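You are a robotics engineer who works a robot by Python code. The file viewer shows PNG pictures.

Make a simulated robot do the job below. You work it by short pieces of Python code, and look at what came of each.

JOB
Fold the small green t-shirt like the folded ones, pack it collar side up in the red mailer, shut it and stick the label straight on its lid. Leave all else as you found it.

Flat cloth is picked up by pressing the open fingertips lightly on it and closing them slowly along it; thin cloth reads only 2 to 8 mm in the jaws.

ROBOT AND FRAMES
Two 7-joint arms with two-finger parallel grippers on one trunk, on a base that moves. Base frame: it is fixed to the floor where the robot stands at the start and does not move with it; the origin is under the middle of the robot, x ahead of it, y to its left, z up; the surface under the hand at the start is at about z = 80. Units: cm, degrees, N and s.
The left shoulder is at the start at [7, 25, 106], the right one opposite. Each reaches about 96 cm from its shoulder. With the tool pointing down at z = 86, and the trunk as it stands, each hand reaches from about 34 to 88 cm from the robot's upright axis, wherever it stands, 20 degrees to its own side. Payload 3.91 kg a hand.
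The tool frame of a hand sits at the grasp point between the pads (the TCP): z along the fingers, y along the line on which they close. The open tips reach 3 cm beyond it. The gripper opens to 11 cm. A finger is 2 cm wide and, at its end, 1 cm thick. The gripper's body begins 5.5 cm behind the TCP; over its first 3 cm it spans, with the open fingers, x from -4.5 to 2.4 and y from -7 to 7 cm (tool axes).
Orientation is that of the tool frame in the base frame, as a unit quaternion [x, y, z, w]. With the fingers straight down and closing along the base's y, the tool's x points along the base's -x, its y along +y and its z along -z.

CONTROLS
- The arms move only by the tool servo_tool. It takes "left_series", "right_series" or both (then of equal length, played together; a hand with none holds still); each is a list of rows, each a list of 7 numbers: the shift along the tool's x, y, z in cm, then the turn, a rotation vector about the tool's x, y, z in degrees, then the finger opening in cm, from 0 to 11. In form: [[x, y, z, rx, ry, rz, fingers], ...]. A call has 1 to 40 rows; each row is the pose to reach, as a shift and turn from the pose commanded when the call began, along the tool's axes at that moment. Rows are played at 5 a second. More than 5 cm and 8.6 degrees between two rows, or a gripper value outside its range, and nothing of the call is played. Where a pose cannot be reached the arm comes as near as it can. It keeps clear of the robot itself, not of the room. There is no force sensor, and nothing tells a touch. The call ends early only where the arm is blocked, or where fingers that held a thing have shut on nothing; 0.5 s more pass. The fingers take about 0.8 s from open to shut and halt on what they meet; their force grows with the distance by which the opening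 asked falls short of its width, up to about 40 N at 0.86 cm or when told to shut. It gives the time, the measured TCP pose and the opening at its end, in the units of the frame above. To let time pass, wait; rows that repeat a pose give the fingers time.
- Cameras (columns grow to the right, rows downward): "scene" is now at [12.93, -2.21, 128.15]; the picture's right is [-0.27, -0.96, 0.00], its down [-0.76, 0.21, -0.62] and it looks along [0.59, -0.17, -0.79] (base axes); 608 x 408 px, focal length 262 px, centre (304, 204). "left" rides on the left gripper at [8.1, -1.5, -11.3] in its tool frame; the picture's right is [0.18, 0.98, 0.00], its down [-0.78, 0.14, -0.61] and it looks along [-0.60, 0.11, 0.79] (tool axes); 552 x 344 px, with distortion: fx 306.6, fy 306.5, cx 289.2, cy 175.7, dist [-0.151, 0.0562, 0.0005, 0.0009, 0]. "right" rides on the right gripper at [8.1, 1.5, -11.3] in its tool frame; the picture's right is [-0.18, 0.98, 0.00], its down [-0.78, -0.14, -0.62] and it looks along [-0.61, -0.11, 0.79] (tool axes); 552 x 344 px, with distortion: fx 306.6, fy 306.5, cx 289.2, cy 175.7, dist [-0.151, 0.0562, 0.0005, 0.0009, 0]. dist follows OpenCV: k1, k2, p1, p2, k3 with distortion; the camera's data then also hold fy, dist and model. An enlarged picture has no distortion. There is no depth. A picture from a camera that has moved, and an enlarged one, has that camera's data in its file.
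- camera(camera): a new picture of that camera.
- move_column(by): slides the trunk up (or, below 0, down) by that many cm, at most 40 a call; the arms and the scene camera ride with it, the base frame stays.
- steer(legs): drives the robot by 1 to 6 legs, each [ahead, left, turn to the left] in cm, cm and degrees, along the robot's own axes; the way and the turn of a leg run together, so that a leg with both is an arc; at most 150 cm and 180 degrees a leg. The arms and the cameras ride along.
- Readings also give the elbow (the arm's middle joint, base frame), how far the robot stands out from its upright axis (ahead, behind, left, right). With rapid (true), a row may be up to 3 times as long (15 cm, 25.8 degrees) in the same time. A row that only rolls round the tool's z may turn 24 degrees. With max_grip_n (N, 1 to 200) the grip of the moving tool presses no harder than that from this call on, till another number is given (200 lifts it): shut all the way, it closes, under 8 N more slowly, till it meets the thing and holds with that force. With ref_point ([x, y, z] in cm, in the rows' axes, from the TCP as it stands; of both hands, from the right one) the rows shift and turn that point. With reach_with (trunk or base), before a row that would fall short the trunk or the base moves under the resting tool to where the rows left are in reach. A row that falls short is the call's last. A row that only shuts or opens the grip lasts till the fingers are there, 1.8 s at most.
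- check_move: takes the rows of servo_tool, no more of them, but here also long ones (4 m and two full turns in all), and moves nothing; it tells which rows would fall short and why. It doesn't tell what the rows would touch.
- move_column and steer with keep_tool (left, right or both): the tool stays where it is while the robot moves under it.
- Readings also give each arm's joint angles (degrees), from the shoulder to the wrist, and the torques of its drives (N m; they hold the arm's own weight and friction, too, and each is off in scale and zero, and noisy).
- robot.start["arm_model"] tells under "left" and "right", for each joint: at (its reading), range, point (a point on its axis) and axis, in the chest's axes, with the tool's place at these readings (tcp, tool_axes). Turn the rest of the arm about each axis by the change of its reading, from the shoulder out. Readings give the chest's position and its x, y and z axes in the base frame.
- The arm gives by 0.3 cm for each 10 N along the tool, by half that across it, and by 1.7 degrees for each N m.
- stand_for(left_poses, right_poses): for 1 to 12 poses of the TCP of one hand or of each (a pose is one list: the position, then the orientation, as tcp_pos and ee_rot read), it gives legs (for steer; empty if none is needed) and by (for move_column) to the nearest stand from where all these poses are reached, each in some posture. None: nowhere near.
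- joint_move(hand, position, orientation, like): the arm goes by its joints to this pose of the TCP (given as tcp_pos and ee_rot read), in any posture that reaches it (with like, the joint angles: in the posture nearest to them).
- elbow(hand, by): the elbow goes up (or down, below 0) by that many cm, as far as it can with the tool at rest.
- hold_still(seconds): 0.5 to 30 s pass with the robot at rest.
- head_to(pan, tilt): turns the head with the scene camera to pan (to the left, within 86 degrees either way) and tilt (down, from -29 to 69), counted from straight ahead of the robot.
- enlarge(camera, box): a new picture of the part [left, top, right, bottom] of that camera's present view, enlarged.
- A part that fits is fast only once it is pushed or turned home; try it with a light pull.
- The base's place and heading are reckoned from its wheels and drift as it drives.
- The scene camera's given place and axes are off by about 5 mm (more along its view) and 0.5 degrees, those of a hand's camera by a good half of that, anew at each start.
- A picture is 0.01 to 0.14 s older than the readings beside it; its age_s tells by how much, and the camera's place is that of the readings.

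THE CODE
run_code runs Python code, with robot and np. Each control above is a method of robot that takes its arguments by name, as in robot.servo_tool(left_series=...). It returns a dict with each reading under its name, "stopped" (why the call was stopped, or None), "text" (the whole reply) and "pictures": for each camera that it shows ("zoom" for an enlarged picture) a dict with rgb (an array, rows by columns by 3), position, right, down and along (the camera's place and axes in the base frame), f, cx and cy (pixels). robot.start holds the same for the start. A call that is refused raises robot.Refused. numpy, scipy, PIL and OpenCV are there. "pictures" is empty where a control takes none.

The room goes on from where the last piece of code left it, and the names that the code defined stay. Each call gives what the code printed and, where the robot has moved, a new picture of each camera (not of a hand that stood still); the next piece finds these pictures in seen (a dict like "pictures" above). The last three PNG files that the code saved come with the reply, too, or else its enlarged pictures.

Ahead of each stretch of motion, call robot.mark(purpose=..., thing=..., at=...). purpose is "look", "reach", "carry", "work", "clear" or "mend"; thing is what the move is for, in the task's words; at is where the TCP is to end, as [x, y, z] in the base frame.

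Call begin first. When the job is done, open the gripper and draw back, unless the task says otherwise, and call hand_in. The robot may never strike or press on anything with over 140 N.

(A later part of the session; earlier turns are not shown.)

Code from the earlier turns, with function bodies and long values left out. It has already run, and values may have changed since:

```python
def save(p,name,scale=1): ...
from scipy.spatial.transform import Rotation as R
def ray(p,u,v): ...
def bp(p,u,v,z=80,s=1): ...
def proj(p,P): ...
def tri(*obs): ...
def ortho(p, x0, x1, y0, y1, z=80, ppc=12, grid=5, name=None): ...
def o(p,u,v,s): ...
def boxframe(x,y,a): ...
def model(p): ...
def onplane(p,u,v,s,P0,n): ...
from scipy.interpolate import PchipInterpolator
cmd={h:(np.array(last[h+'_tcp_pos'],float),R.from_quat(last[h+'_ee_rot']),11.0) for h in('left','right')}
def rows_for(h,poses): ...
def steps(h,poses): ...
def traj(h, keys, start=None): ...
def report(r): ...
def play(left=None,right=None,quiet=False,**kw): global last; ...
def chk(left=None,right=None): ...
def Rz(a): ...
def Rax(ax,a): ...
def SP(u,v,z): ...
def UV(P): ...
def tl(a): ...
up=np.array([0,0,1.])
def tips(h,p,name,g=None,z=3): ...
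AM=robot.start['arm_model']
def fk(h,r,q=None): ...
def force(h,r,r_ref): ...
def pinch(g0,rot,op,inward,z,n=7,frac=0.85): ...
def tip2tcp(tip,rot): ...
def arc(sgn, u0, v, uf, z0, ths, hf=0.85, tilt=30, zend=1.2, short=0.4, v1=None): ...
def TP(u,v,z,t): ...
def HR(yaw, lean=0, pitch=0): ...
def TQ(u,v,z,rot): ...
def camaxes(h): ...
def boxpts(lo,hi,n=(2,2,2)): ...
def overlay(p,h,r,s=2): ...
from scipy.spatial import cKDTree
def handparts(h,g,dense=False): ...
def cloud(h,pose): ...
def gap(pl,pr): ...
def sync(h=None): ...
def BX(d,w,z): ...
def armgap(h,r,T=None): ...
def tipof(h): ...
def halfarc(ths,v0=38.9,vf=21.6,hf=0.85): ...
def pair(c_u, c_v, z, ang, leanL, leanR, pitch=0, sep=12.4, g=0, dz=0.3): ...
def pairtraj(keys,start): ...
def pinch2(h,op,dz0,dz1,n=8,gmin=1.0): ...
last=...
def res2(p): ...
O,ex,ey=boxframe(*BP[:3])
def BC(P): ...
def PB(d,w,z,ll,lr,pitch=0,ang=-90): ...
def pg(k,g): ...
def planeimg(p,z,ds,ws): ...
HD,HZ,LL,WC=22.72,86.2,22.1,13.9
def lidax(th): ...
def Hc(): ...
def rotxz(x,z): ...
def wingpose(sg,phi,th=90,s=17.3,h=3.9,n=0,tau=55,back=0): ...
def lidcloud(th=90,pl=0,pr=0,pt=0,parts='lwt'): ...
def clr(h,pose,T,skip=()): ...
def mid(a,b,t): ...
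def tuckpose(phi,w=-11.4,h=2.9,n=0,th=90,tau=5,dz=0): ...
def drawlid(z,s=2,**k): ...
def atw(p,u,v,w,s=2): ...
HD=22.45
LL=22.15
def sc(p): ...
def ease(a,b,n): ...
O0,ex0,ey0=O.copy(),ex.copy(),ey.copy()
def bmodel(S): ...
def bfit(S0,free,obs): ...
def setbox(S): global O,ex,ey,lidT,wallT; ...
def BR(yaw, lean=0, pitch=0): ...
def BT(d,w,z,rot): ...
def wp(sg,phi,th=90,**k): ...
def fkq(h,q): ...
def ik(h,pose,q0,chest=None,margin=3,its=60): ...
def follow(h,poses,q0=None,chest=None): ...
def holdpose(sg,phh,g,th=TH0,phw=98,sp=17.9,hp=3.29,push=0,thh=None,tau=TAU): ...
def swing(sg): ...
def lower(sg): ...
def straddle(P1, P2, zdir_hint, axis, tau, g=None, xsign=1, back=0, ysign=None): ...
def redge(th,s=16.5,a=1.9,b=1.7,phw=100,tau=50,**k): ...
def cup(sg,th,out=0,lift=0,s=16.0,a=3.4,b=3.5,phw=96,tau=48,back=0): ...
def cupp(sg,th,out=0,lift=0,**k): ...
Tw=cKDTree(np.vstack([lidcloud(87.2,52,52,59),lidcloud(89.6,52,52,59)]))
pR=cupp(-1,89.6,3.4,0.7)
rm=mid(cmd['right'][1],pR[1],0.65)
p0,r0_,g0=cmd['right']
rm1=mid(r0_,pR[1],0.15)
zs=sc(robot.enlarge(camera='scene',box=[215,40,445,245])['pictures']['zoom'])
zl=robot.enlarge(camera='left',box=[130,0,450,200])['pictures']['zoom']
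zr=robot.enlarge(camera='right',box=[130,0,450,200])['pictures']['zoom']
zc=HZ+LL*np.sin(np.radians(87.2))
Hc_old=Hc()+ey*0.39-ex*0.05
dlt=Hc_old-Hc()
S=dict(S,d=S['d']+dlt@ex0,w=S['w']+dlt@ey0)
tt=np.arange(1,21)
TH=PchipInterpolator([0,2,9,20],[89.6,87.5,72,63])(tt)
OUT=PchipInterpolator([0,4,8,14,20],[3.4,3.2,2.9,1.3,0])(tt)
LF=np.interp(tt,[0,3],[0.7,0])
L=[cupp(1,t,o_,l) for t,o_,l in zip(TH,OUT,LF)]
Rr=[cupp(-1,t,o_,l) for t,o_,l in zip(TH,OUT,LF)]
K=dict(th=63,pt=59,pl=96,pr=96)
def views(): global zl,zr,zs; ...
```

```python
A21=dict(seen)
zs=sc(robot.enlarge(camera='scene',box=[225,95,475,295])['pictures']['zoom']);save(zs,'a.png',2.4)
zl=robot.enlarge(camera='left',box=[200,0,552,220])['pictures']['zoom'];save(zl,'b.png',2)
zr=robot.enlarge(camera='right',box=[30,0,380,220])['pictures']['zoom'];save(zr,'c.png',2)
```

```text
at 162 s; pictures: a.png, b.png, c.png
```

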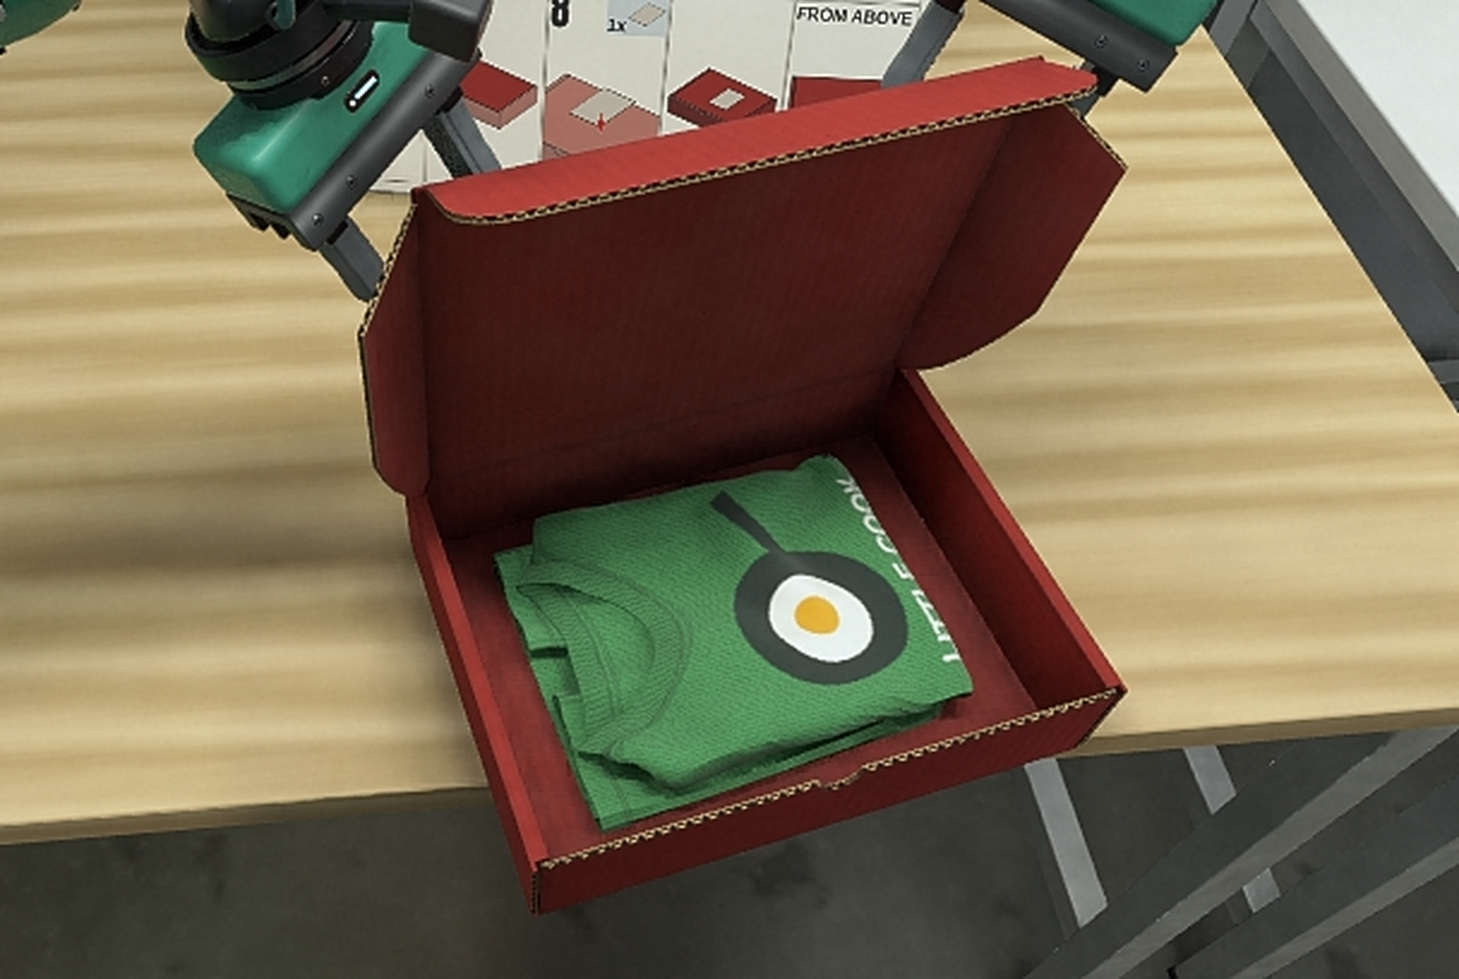

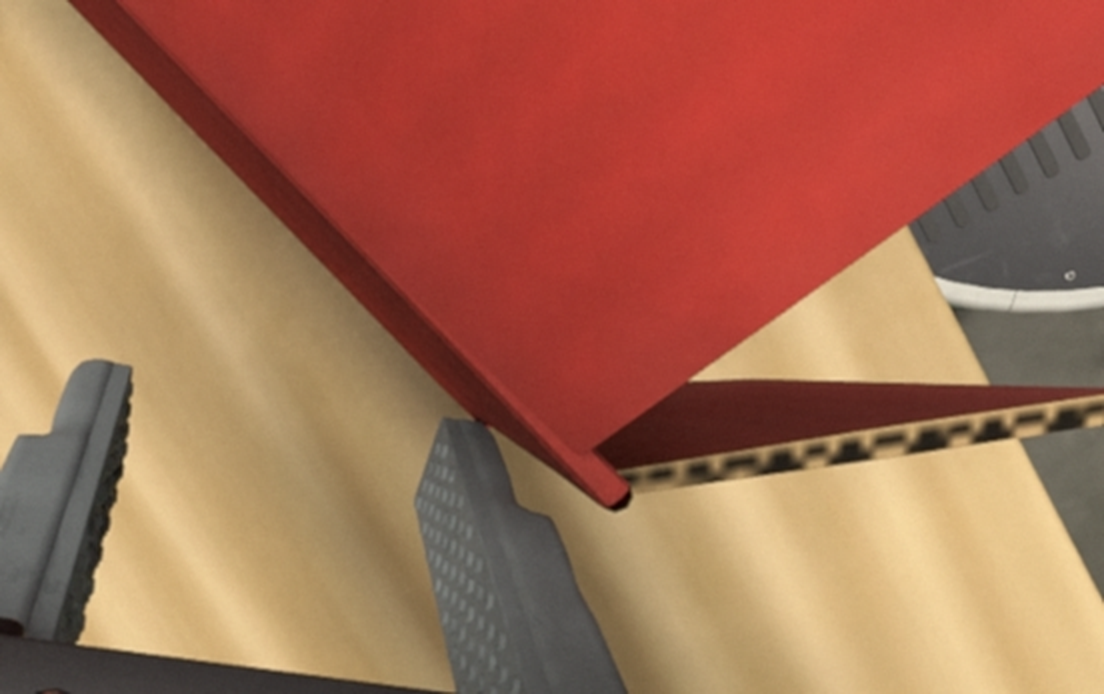

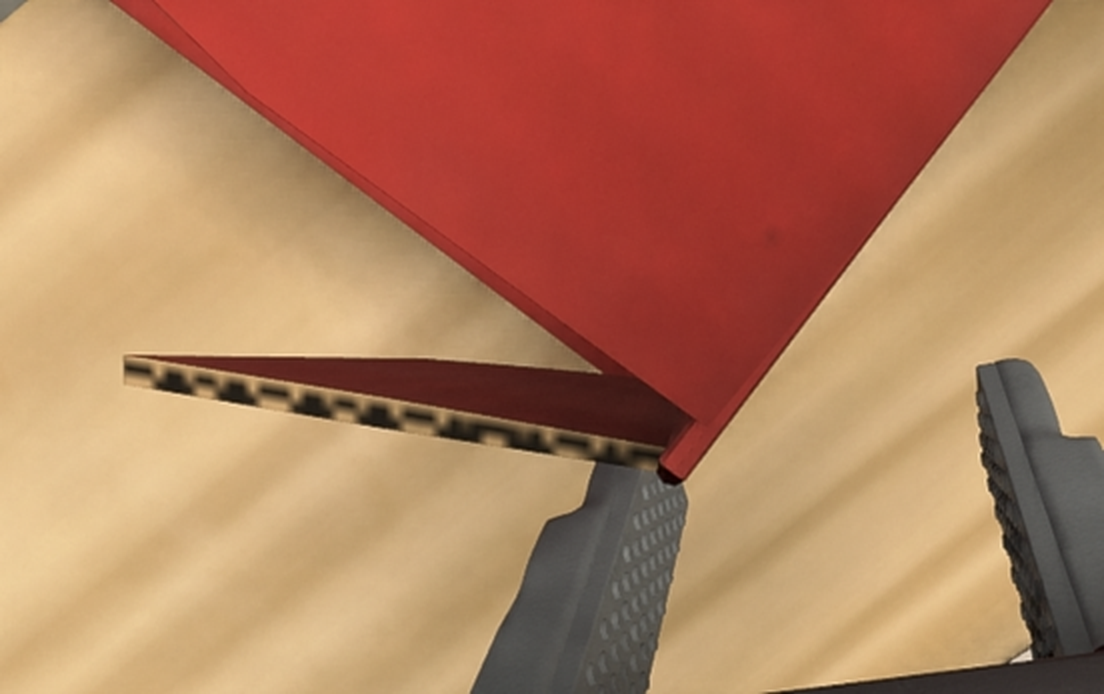

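```python
ob=[('FLb',zs,535,914,2.4),('FRb',zs,1083,744,2.4),('FLt',zs,532,866,2.4),('FRt',zs,1127,690,2.4),('BLt',zs,405,498,2.4),('BRt',zs,916,368,2.4),('LL',zs,412,190,2.4),('LR',zs,1040,57,2.4),('T',zs,500,219,2.4),('T',zs,1050,100,2.4),('WRc',zs,1126,166,2.4),('WRl',zs,1036,313,2.4),('WLc',zs,361,330,2.4),('WLl',zs,374,463,2.4),
('LL',zl,622,501,2),('LR',zr,670,475,2),('WRc',zr,124,370,2),('LL',zl,622,501,2),('LR',zr,670,475,2)]
S=bfit(dict(S,d=-9,yaw=14,th=80),['d','w','yaw','th','pt','pl','pr'],ob)
Sx=bfit(S,['d','w','yaw','th','pt','pl','pr','tilt','z'],ob);setbox(S)
e1=bp(zs,0,828,80,2.4);e2=bp(zs,1459,705,80,2.4);print('table edge',(e1-O0)@ex0,(e2-O0)@ex0,'box centre',(BX(11.3,0,80)-O0)@ex0,(BX(11.3,0,80)-O0)@ey0)
for tau in(60,66,72,76):
  for s_,h_ in((17.3,4.0),(17.5,4.4),(17.8,4.6)):
    print(tau,s_,h_,[clr('left',(*wingpose(1,p,90,s=s_,h=h_,tau=tau),g),cKDTree(lidcloud(90,p,p,59,'lt'))) for p,g in((53,2.4),(96,0.3),(96,1.6))])
```

```text
{'d': -8.9, 'w': -7.24, 'yaw': 12.21, 'z': 0.0, 'tilt': 0.0, 'th': 84.51, 'pl': 51.23, 'pr': 60.89, 'pt': 60.99} 
 [-0.17  0.3  -0.25  0.32  0.09  0.4  -0.06  0.21 -0.05 -0.61 -0.54 -0.34 -0.1  -0.13  0.05 -0.01 -0.03  0.04 -0.15  0.18 -0.    0.03 -0.07  0.04  0.02  0.11
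 -0.02 -0.28 -0.    0.4  -0.15  0.16 -0.02 -0.28 -0.    0.4 ]
{'d': -9.21, 'w': -7.15, 'yaw': 12.0, 'z': 0.8, 'tilt': -2.12, 'th': 82.61, 'pl': 52.26, 'pr': 59.64, 'pt': 61.1} 
 [-0.24  0.31  0.13  0.32 -0.05  0.15  0.22 -0.06 -0.11 -0.56 -0.56 -0.19 -0.19 -0.13 -0.02  0.06 -0.06  0.07 -0.14  0.18  0.03  0.07 -0.08  0.06  0.01  0.15
 -0.02 -0.18  0.01  0.31 -0.16  0.16 -0.02 -0.18  0.01  0.31]
table edge -5.013713897786818 -5.003221077790297 box centre 2.147478567958684 -4.848470880364875
60 17.3 4.0 [(3.23, 'f2'), (1.0, 'body'), (1.0, 'body')]
60 17.5 4.4 [(3.61, 'f2'), (1.41, 'body'), (1.41, 'body')]
60 17.8 4.6 [(3.8, 'f2'), (1.77, 'body'), (1.77, 'body')]
66 17.3 4.0 [(2.86, 'body'), (0.76, 'body'), (0.76, 'body')]
66 17.5 4.4 [(3.3, 'body'), (1.13, 'body'), (1.13, 'body')]
66 17.8 4.6 [(3.61, 'f1'), (1.49, 'body'), (1.49, 'body')]
72 17.3 4.0 [(2.11, 'body'), (0.67, 'body'), (0.61, 'f1')]
72 17.5 4.4 [(2.55, 'body'), (0.94, 'body'), (0.82, 'f1')]
72 17.8 4.6 [(2.88, 'body'), (1.12, 'f1'), (0.9, 'f1')]
76 17.3 4.0 [(1.67, 'body'), (0.35, 'f1'), (0.26, 'f1')]
76 17.5 4.4 [(2.08, 'body'), (0.55, 'f1'), (0.46, 'f1')]
76 17.8 4.6 [(2.43, 'body'), (0.69, 'f1'), (0.57, 'f1')]
at 162 s; pictures: none, as the robot has not moved
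```

```python
def ikswivel(h,pose,chest,sw,q0):
    c,C=chest;p=C.T@(pose[0]-c);Rt=C.T@pose[1].as_matrix();m=AM[h]
    P=np.array(m['point']);Sh=P[1];L1=np.linalg.norm(P[3]-P[1]);L2=np.linalg.norm(P[5]-P[3])
    W=p+Rt@(np.array(m['tool_axes'])@(P[5]-m['tcp']));D=np.linalg.norm(W-Sh)
    if D>L1+L2-0.3: return None
    u=(W-Sh)/D;a=(D*D+L1*L1-L2*L2)/(2*D);rr=np.sqrt(L1*L1-a*a);v=np.array([0,0,1.])-u*u[2];v/=np.linalg.norm(v);o_=np.cross(v,u)*(1 if h=='left' else -1)
    E=Sh+u*a+rr*(o_*np.cos(np.radians(sw))+v*np.sin(np.radians(sw)));tan=(-o_*np.sin(np.radians(sw))+v*np.cos(np.radians(sw)))
    q=np.array(q0,float)
    for _ in range(40):
        pts,axs,t,Rm=fkq(h,q);e=np.r_[(p-t)/25,R.from_matrix(Rt@Rm.T).as_rotvec(),(E-pts[3])@tan/15]
        if np.linalg.norm(e)<1e-3: return q
        Je=np.cross(axs,pts[3]-pts)@tan/15;Je[3:]=0
        J=np.vstack([np.cross(axs,t-pts).T/25,axs.T,Je]);dq=np.degrees(J.T@np.linalg.solve(J@J.T+1e-4*np.eye(7),e));q=q+dq*min(1,20/abs(dq).max())
    return None
def marg(h,q):
    rg=np.array(AM[h]['range']);m=np.minimum(q-rg[:,0],rg[:,1]-q);return m.min(),int(m.argmin())+1
def best(h,pose,chest,q0=[85,30,-90,110,-140,90,110]):
    out=[]
    for sw in range(-40,81,10):
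        q=ikswivel(h,pose,chest,sw,np.array(q0)+np.array([sw*.5,-sw*.3,-sw*.6,0,0,0,0]))
        if q is not None: out.append((round(marg(h,q)[0]),sw,marg(h,q)[1],q.round(0)))
    return max(out,key=lambda x:x[0]) if out else None
Snow=dict(S);setbox(dict(S,d=2.5,w=0,yaw=0))
c0=np.array(last['chest position']);C0=np.array(last['chest axes']).T
for dz in(-24,-12,0):
  for dd,dw in((0,0),(-8,0),(0,-11),(-8,-11),(-14,-11)):
    ch=(c0+up*dz+ex*dd+ey*dw,C0)
    print(dz,dd,dw,[ (h[0],)+tuple((best(h,wingpose(sg,96,t,s=17.5,h=4.4,tau=72),ch) or (None,))[:3] for t in(85,50,37)) for h,sg in(('left',1),('right',-1))])
setbox(Snow)
```

```text
-24 0 0 [('l', (32, 30, 6), (19, 20, 4), (11, 30, 4)), ('r', (31, 20, 3), (6, -30, 4), (-4, -40, 4))]
-24 -8 0 [('l', (32, 30, 2), (31, 30, 4), (22, 30, 4)), ('r', (33, 20, 3), (19, -20, 4), (9, -10, 4))]
-24 0 -11 [('l', (32, 30, 3), (10, 0, 4), (1, -20, 4)), ('r', (32, 30, 3), (10, 0, 4), (0, -20, 4))]
-24 -8 -11 [('l', (31, 30, 3), (22, 0, 4), (13, 10, 4)), ('r', (31, 20, 6), (22, 0, 4), (12, 10, 4))]
-24 -14 -11 [('l', (31, 20, 6), (32, 10, 4), (18, 30, 5)), ('r', (31, 20, 6), (32, 10, 4), (17, 30, 5))]
-12 0 0 [('l', (36, 30, 3), (16, 20, 4), (12, 30, 6)), ('r', (34, 10, 6), (2, -40, 4), (-12, 30, 5))]
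-12 -8 0 [('l', (36, 20, 6), (27, 30, 4), (15, 40, 5)), ('r', (36, 10, 6), (15, -10, 4), (-9, 10, 5))]
-12 0 -11 [('l', (37, 20, 6), (6, -20, 4), (2, 30, 4)), ('r', (38, 20, 6), (6, -20, 4), (1, 30, 5))]
-12 -8 -11 [('l', (39, 20, 3), (19, 10, 4), (4, 40, 5)), ('r', (39, 20, 3), (19, 10, 4), (3, 40, 5))]
-12 -14 -11 [('l', (39, 20, 3), (23, 20, 5), (4, 40, 5)), ('r', (39, 20, 3), (23, 20, 5), (3, 40, 5))]
0 0 0 [('l', (40, 20, 3), (18, 30, 5), (8, 40, 5)), ('r', (35, 10, 4), (-5, 0, 5), (-22, 60, 5))]
0 -8 0 [('l', (38, 20, 2), (17, 30, 5), (5, 50, 3)), ('r', (43, 10, 6), (1, 20, 5), (-19, 60, 5))]
0 0 -11 [('l', (36, 10, 6), (9, 40, 3), (-3, 50, 5)), ('r', (37, 10, 6), (8, 40, 5), (-5, 50, 5))]
0 -8 -11 [('l', (39, 10, 6), (9, 30, 5), (-5, 50, 5)), ('r', (40, 10, 6), (9, 40, 3), (-6, 50, 5))]
0 -14 -11 [('l', (41, 10, 6), (10, 30, 5), (-5, 50, 5)), ('r', (42, 10, 6), (10, 30, 5), (-6, 50, 5))]
at 162 s; pictures: none, as the robot has not moved
```

```python
setbox(S);TAU=72
def wq(sg,phi,th,back=0,n=0): return wingpose(sg,phi,th,s=17.4,h=4.3,tau=TAU,back=back,n=n)
Tw=cKDTree(np.vstack([lidcloud(84.5,51,60,60),lidcloud(87.5,50,53,59)]))
plan={}
for h,sg,ph in(('left',1,51),('right',-1,56)):
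    p0,r0_,g0=cmd[h];tp=tipof(h);pe=wq(sg,ph,86,back=5.8);te=pe[0]+pe[1].apply([0,0,3])
    ra=mid(r0_,pe[1],0.1);rb=mid(r0_,pe[1],0.55)
    plan[h]=traj(h,[(4,tip2tcp(tp+ex*1.8+sg*ey*1.8+up*2.2,ra),ra,4.6),(8,tip2tcp(BX(22.0,sg*19.5,108.5),rb),rb,3.2),(8,*pe,3.0)])
    print(h,steps(h,plan[h]),[clr(h,a,Tw)[0] for a in plan[h]])
chk(plan['left'],plan['right'])
```

```text
left (np.float64(1.7000621374961262), np.float64(7.392643919946644)) [0.3, 0.88, 1.46, 1.86, 2.05, 2.24, 2.52, 2.62, 2.64, 2.8, 3.13, 3.26, 3.08, 2.95, 2.9, 3.0, 2.92, 2.66, 2.53, 2.51]
right (np.float64(1.546386178944264), np.float64(7.319290526310729)) [0.17, 0.29, 0.96, 1.36, 1.63, 1.91, 2.13, 2.33, 2.48, 2.78, 3.14, 3.22, 3.01, 2.84, 2.75, 2.84, 2.43, 2.23, 2.17, 2.17]
every row is in reach
at 162 s; pictures: scene
```

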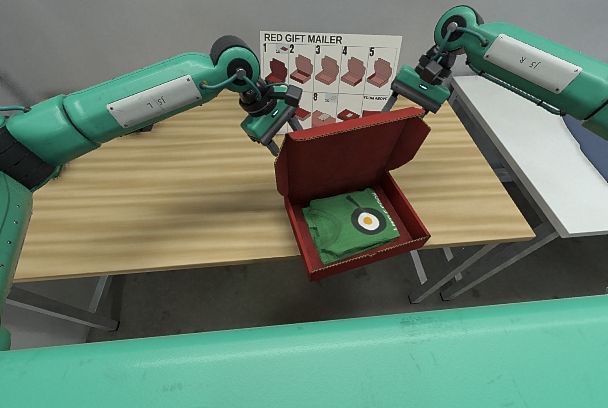

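```python
robot.mark(purpose='mend',thing="red mailer: grip both wings to slide it back from the table edge",at=list(map(float,wq(-1,56,86)[0])))
r=play(plan['left'],plan['right'])
r=robot.steer(legs=[[-8,-8,0]],keep_tool='both');last=r;print(r['stopped'])
r=robot.move_column(by=-23,keep_tool='both');last=r;report(r)
r=robot.head_to(pan=0,tilt=42);last=r
```

```text
left pos [ 33.23 -30.91 111.66] err [-0.14 -0.06  0.13] rot err 0.4 open 3.19 elbow [34.19, 7.91, 123.6] 
   q [94.8, 26.6, -78.5, 124.8, -99.9, 94.6, 70.0] tau [19.43, 0.31, 7.47, -1.7, -0.44, -0.14, -0.1]
right pos [ 37.18 -66.73 111.42] err [-0.02 -0.04 -0.08] rot err 0.4 open 3.02 elbow [2.31, -92.7, 121.68] 
   q [94.8, 71.1, -80.8, 116.7, -84.7, 79.7, -0.5] tau [20.93, -3.12, 9.98, -2.04, -0.06, -0.41, 0.04]
t 166.2 stopped None chest [-12.76, -28.85, 120.08] [-13.3, -28.88, -5.6]
None
left pos [ 33.13 -30.93 111.71] err [-0.24 -0.08  0.18] rot err 0.4 open 3.19 elbow [21.6, 4.0, 111.2] 
   q [112.0, 31.1, -67.6, 98.9, -81.8, 105.8, 44.4] tau [19.35, -1.06, 6.35, -2.03, -0.44, -0.35, -0.17]
right pos [ 37.03 -66.74 111.57] err [-0.17 -0.05  0.07] rot err 0.5 open 3.02 elbow [6.41, -90.89, 110.21] 
   q [114.8, 44.9, -77.2, 86.7, -74.9, 98.7, 0.7] tau [28.8, -5.59, 8.64, -2.04, -0.24, -0.49, 0.06]
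t 173.0 stopped None chest [-21.64, -35.98, 97.27] [-22.23, -35.56, -5.7]
at 174 s; pictures: scene, right, left
```

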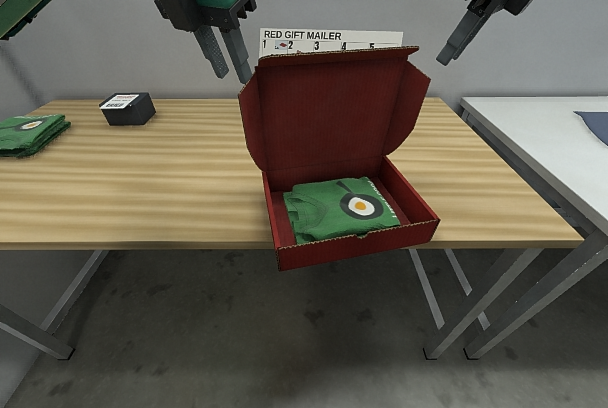

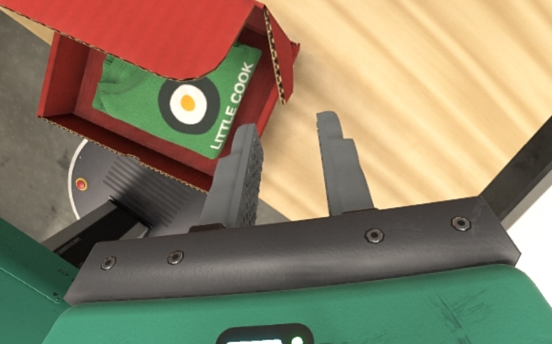

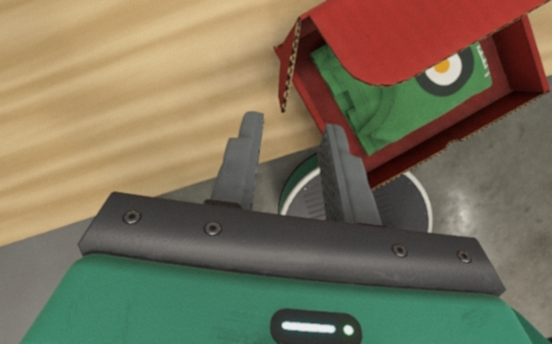

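```python
A22=dict(seen);K=dict(th=86,pt=60,pl=51,pr=56)
zs=sc(robot.enlarge(camera='scene',box=[200,35,480,280])['pictures']['zoom']);save(drawlid(zs,s=2.4,**K),'a.png')
zl=robot.enlarge(camera='left',box=[220,0,440,150])['pictures']['zoom'];save(drawlid(zl,**K),'b.png')
zr=robot.enlarge(camera='right',box=[150,0,370,150])['pictures']['zoom'];save(drawlid(zr,**K),'c.png')
```

```text
at 174 s; pictures: a.png, b.png, c.png
```

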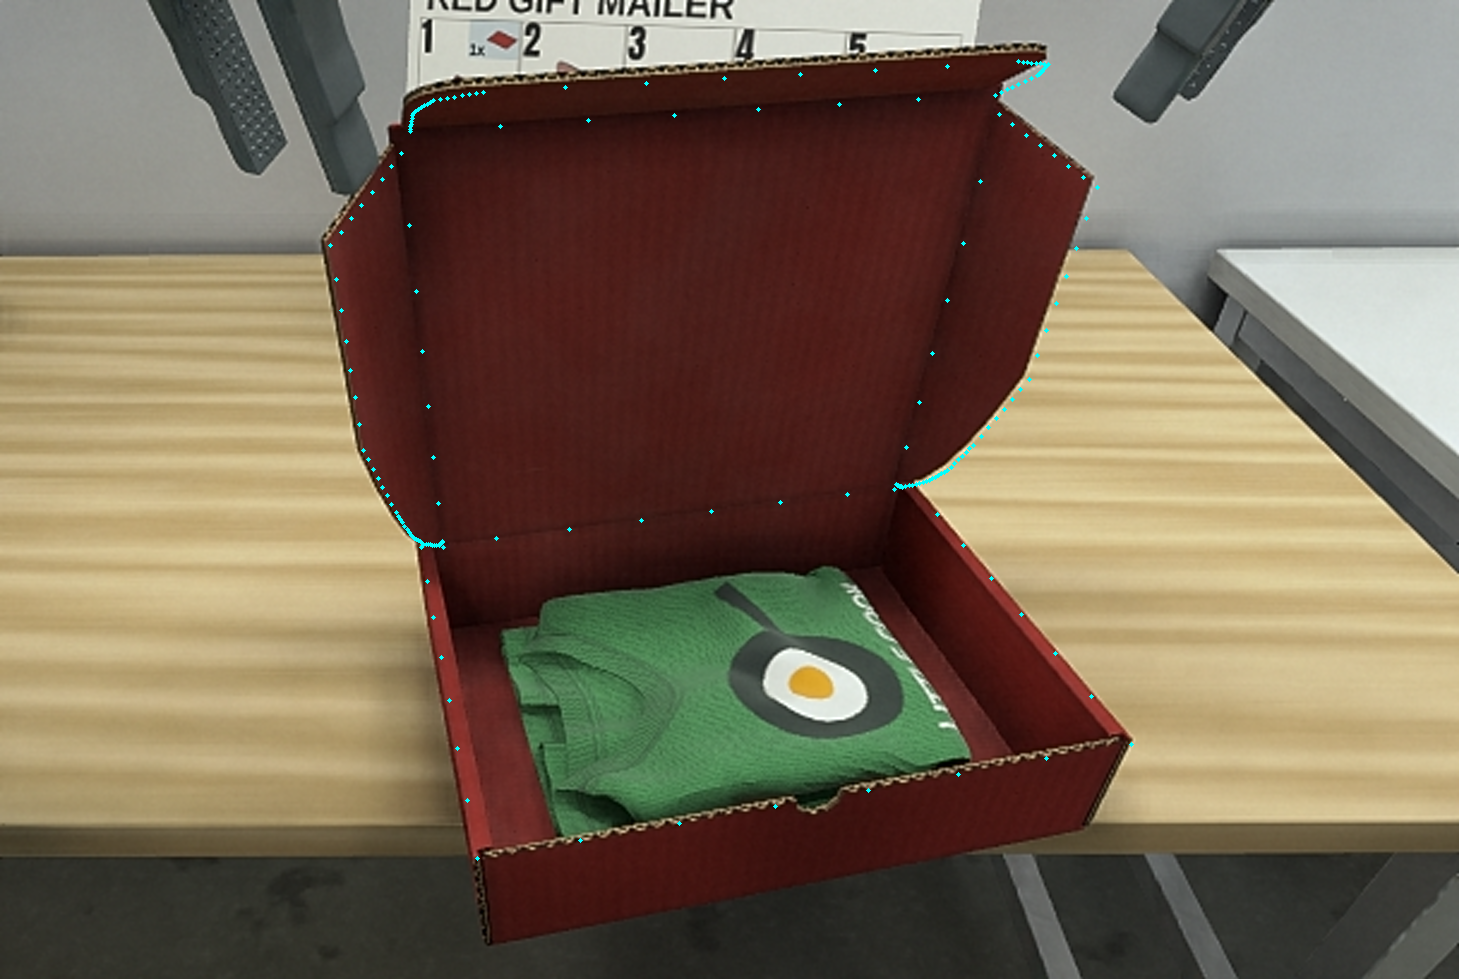

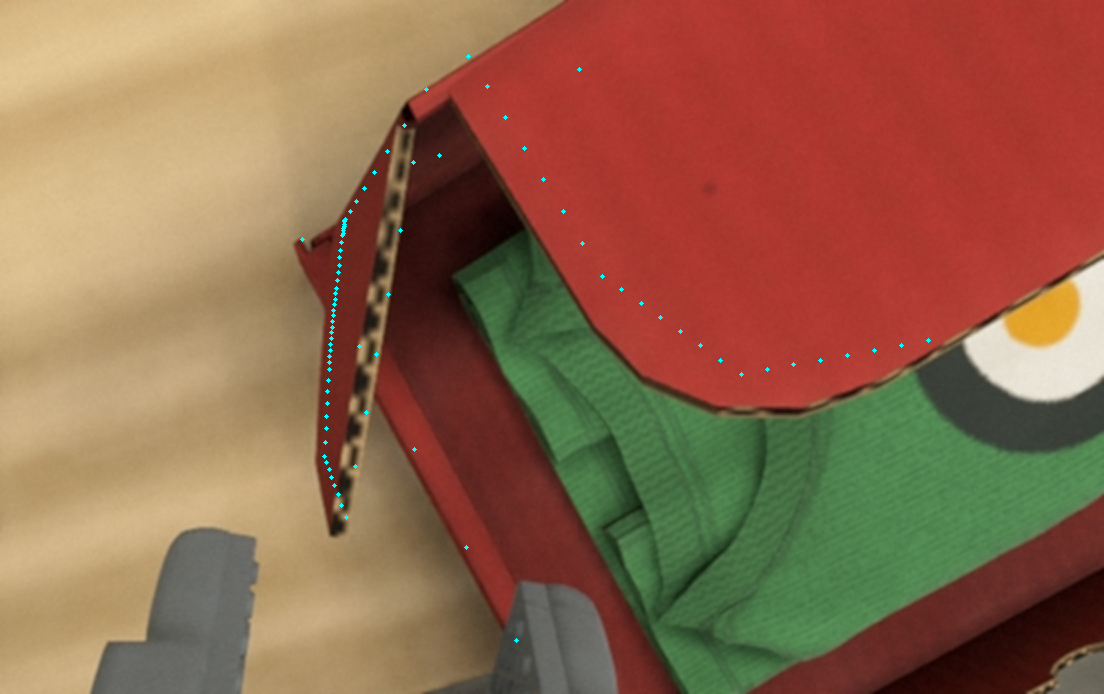

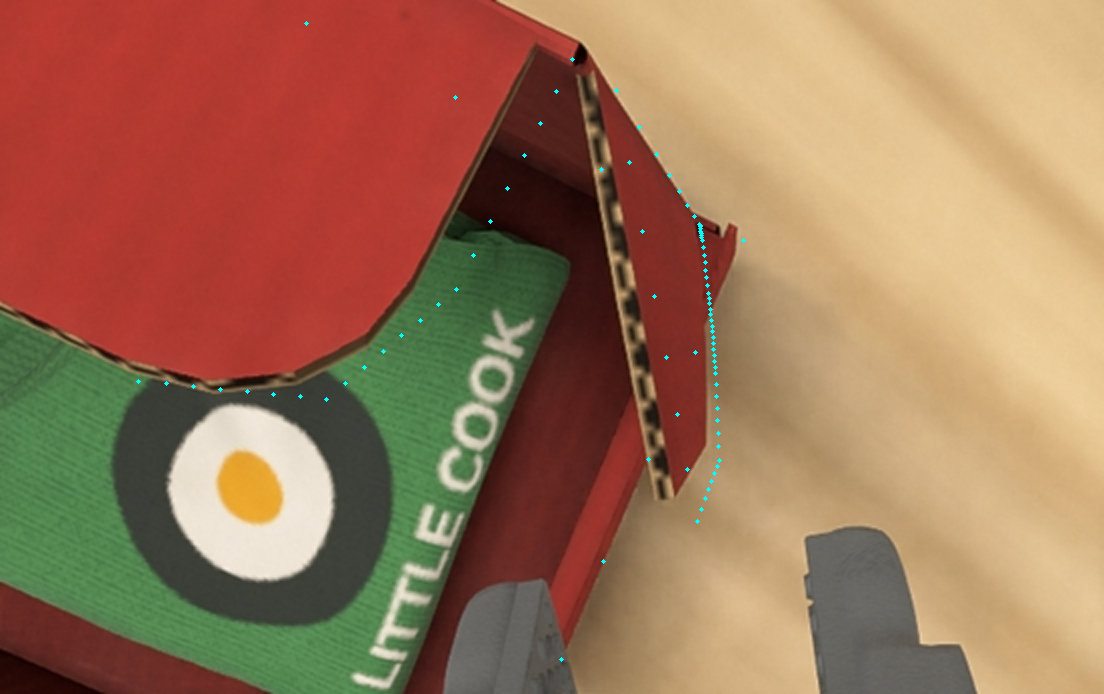

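```python
ob=[('FLb',zs,487,946,2.4),('FRb',zs,1089,826,2.4),('FLt',zs,473,853,2.4),('FRt',zs,1132,738,2.4),('BLt',zs,416,546,2.4),('BRt',zs,917,486,2.4),('LL',zs,390,126,2.4),('WRc',zs,1092,177,2.4),('WRl',zs,1026,375,2.4),('WLc',zs,323,241,2.4),('WLl',zs,358,449,2.4),('T',zs,500,77,2.4),('T',zs,1000,48,2.4)]
hand=[('LL',zl,408,113,2),('WLc',zl,338,534,2),('LR',zr,580,55,2),('WRc',zr,663,497,2)]
S=bfit(S,['d','w','yaw','th','pt','pl','pr'],ob+hand*4+[('BLt',zl,294,245,2),('BRt',zr,738,228,2)]);setbox(S)
TH0=S['th'];PL,PR=S['pl'],S['pr']
L=traj('left',[(7,*wq(1,PL,TH0),2.0)])+[(*wq(1,PL,TH0),0)];Rr=traj('right',[(7,*wq(-1,PR,TH0),2.0)])+[(*wq(-1,PR,TH0),0)]
r=play(L,Rr,max_grip_n=20,quiet=True);print(r['left_opening'],r['right_opening'])
Sg=dict(S);St=dict(S,d=2.0,w=0,yaw=0)
def at(Sa,f,*a,**k):
    setbox(Sa);return f(*a,**k)
def lerpS(A,B,t): return {k:A[k]+(B[k]-A[k])*t for k in A}
n=18;ts=ease(0,1,n);L=[];Rr=[]
for t in ts:
    setbox(lerpS(Sg,St,t));L.append((*wq(1,PL+(96-PL)*t,TH0),0));Rr.append((*wq(-1,PR+(96-PR)*t,TH0),0))
setbox(St);S=dict(St,pl=96,pr=96)
low=ease(TH0,36,14)
chk(L+[(*wq(1,96,t),0) for t in low]+[(*wq(1,96,36,back=5),0)],Rr+[(*wq(-1,96,t),0) for t in low]+[(*wq(-1,96,36,back=5),0)])
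```

```text
{'d': -8.91, 'w': -7.13, 'yaw': 12.73, 'z': 0.0, 'tilt': 0.0, 'th': 86.06, 'pl': 50.99, 'pr': 58.04, 'pt': 55.11} 
 [-0.07  0.07 -0.28  0.19  0.11  0.36 -0.24  0.22 -0.01  0.22 -0.64 -0.06 -0.06  0.37 -0.2   0.6  -0.28  0.29  0.05  0.28  0.02  0.15 -0.01  0.01 -0.04 -0.09
 -0.04  0.    0.29  0.03  0.16  0.11 -0.04 -0.09 -0.04  0.    0.29  0.03  0.16  0.11 -0.04 -0.09 -0.04  0.    0.29  0.03  0.16  0.11 -0.04 -0.09 -0.04  0.
  0.29  0.03  0.16  0.11  0.04  0.14 -0.07  0.07]
0.24 0.22
every row is in reach
at 177 s; pictures: scene, right, left
```

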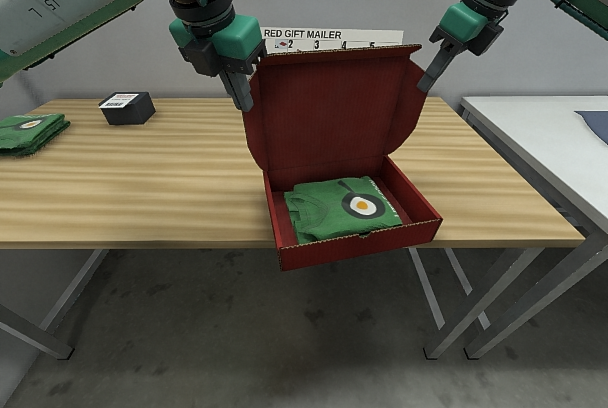

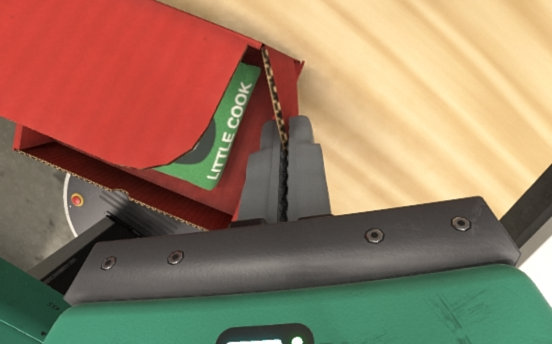

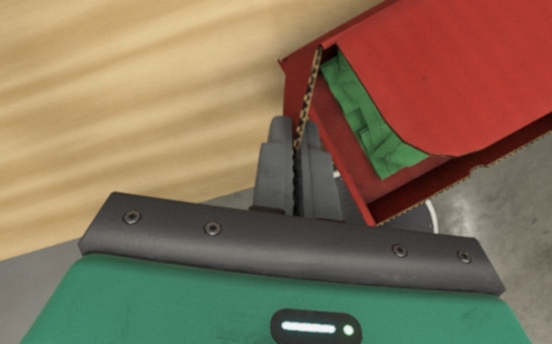

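```python
robot.mark(purpose='mend',thing="red mailer: slide it back from the table edge and fold the wings in",at=list(map(float,wq(-1,96,TH0)[0])))
bias=lambda P,dz:(P[0]+up*dz,P[1],P[2])
L=[bias(a,min(0.25,0.1*(i+1))) for i,a in enumerate(L)];Rr=[bias(a,min(0.25,0.1*(i+1))) for i,a in enumerate(Rr)]
r=play(L,Rr)
K=dict(th=TH0,pt=57,pl=96,pr=96)
def views(box=[200,35,440,250]):
    global zs,zl,zr
    zs=sc(robot.enlarge(camera='scene',box=box)['pictures']['zoom']);save(drawlid(zs,s=2.4,**K),'a.png')
    zl=robot.enlarge(camera='left',box=[180,0,440,180])['pictures']['zoom'];save(drawlid(zl,**K),'b.png')
    zr=robot.enlarge(camera='right',box=[140,0,400,180])['pictures']['zoom'];save(drawlid(zr,**K),'c.png')
views()
```

```text
left pos [ 48.84 -32.97 106.39] err [-0.17 -0.08  0.09] rot err 0.4 open 0.24 elbow [24.02, -2.9, 110.8] 
   q [110.7, 20.9, -80.9, 74.1, -94.6, 99.5, 58.8] tau [24.5, -1.57, 7.52, -1.08, -0.3, -0.88, -0.21]
right pos [ 46.32 -59.43 106.28] err [-0.13 -0.05 -0.02] rot err 0.2 open 0.22 elbow [13.31, -82.1, 112.1] 
   q [114.5, 28.7, -87.5, 77.5, -90.0, 95.2, 54.1] tau [36.68, -5.15, 10.83, -2.36, -0.03, -0.86, 0.06]
t 181.3 stopped None chest [-21.56, -35.99, 96.99] [-22.23, -35.56, -5.7]
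at 181 s; pictures: scene, right, left, a.png, b.png, c.png
```

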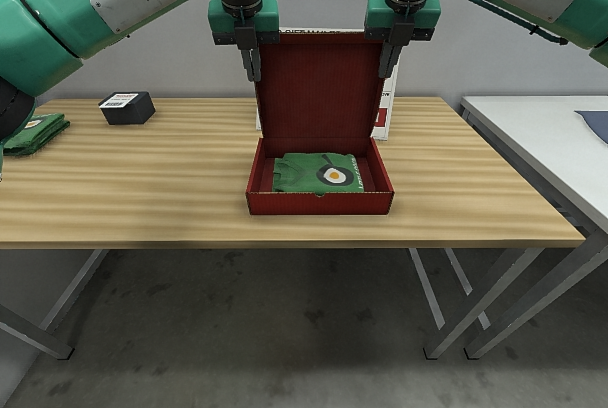

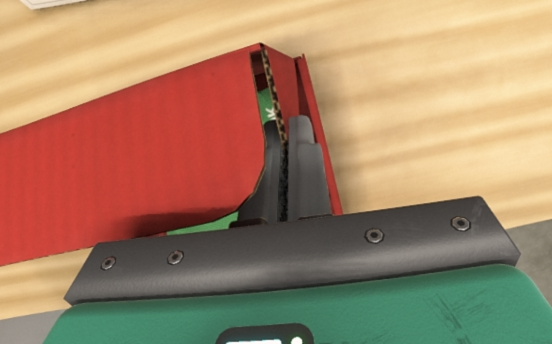

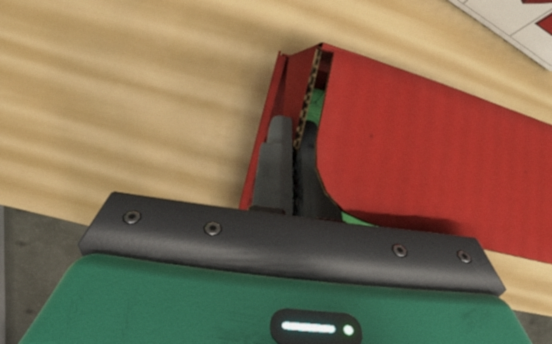

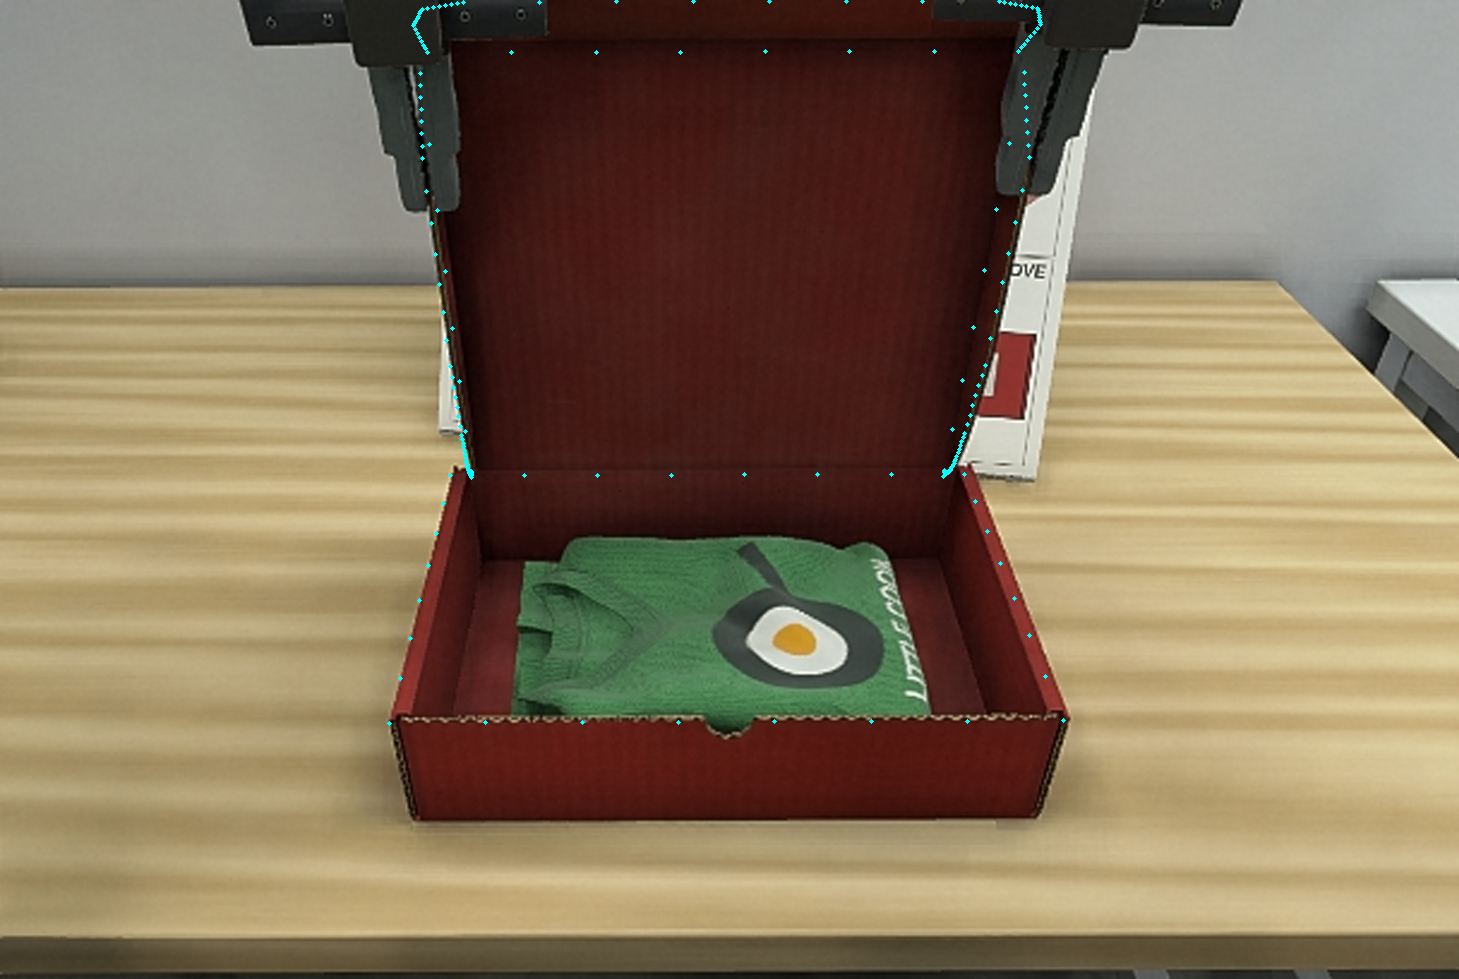

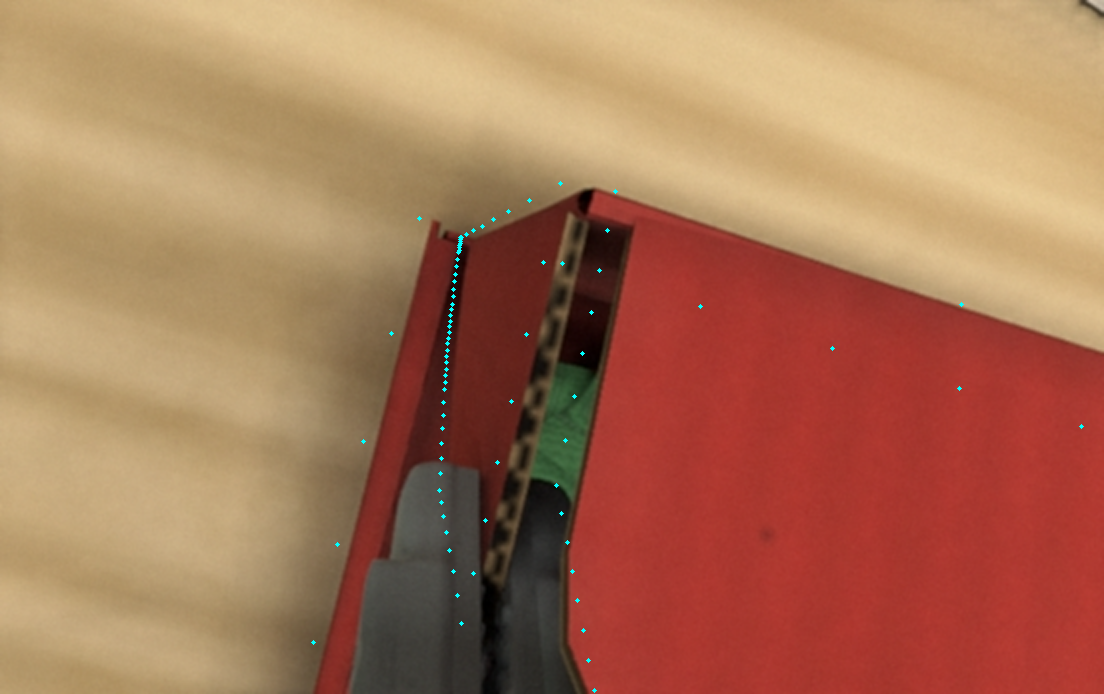

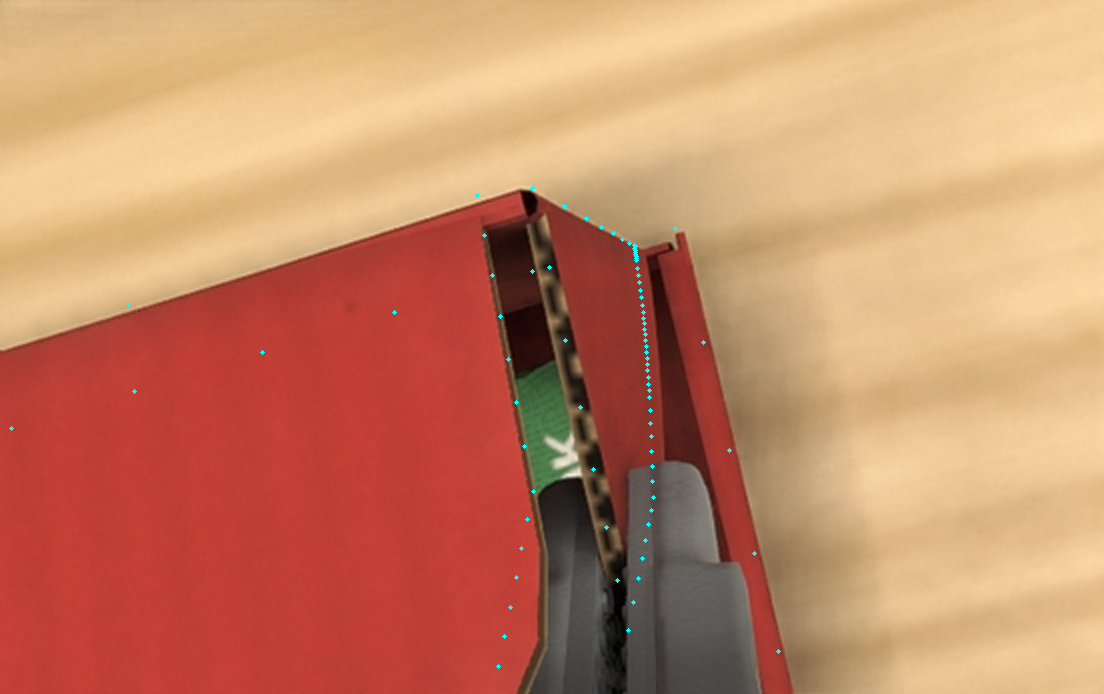

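```python
robot.mark(purpose='work',thing="red mailer: lower the lid with its wings inside the walls",at=list(map(float,wq(-1,97,34)[0])))
low=ease(TH0,52,10)
L=[bias((*wq(1,97,t),0),0.2) for t in low];Rr=[bias((*wq(-1,97.5,t),0),0.2) for t in low]
r=play(L,Rr)
K=dict(th=52,pt=57,pl=96,pr=96);views()
```

```text
left pos [ 38.87 -32.12  99.27] err [-0.2 -0.1  0.1] rot err 0.3 open 0.24 elbow [21.98, 5.7, 107.6] 
   q [107.6, 34.2, -88.1, 119.3, -127.4, 90.7, 92.2] tau [19.7, -2.87, 8.16, -1.74, -0.7, -0.6, -0.17]
right pos [ 36.3  -58.32  99.2 ] err [-0.23 -0.04  0.03] rot err 0.4 open 0.22 elbow [7.49, -90.8, 108.19] 
   q [111.8, 44.5, -93.1, 123.0, -126.0, 83.3, 88.8] tau [26.76, -6.6, 9.59, -2.53, -0.52, -0.61, 0.04]
t 183.7 stopped None chest [-21.66, -35.97, 97.15] [-22.23, -35.56, -5.7]
at 184 s; pictures: scene, right, left, a.png, b.png, c.png
```

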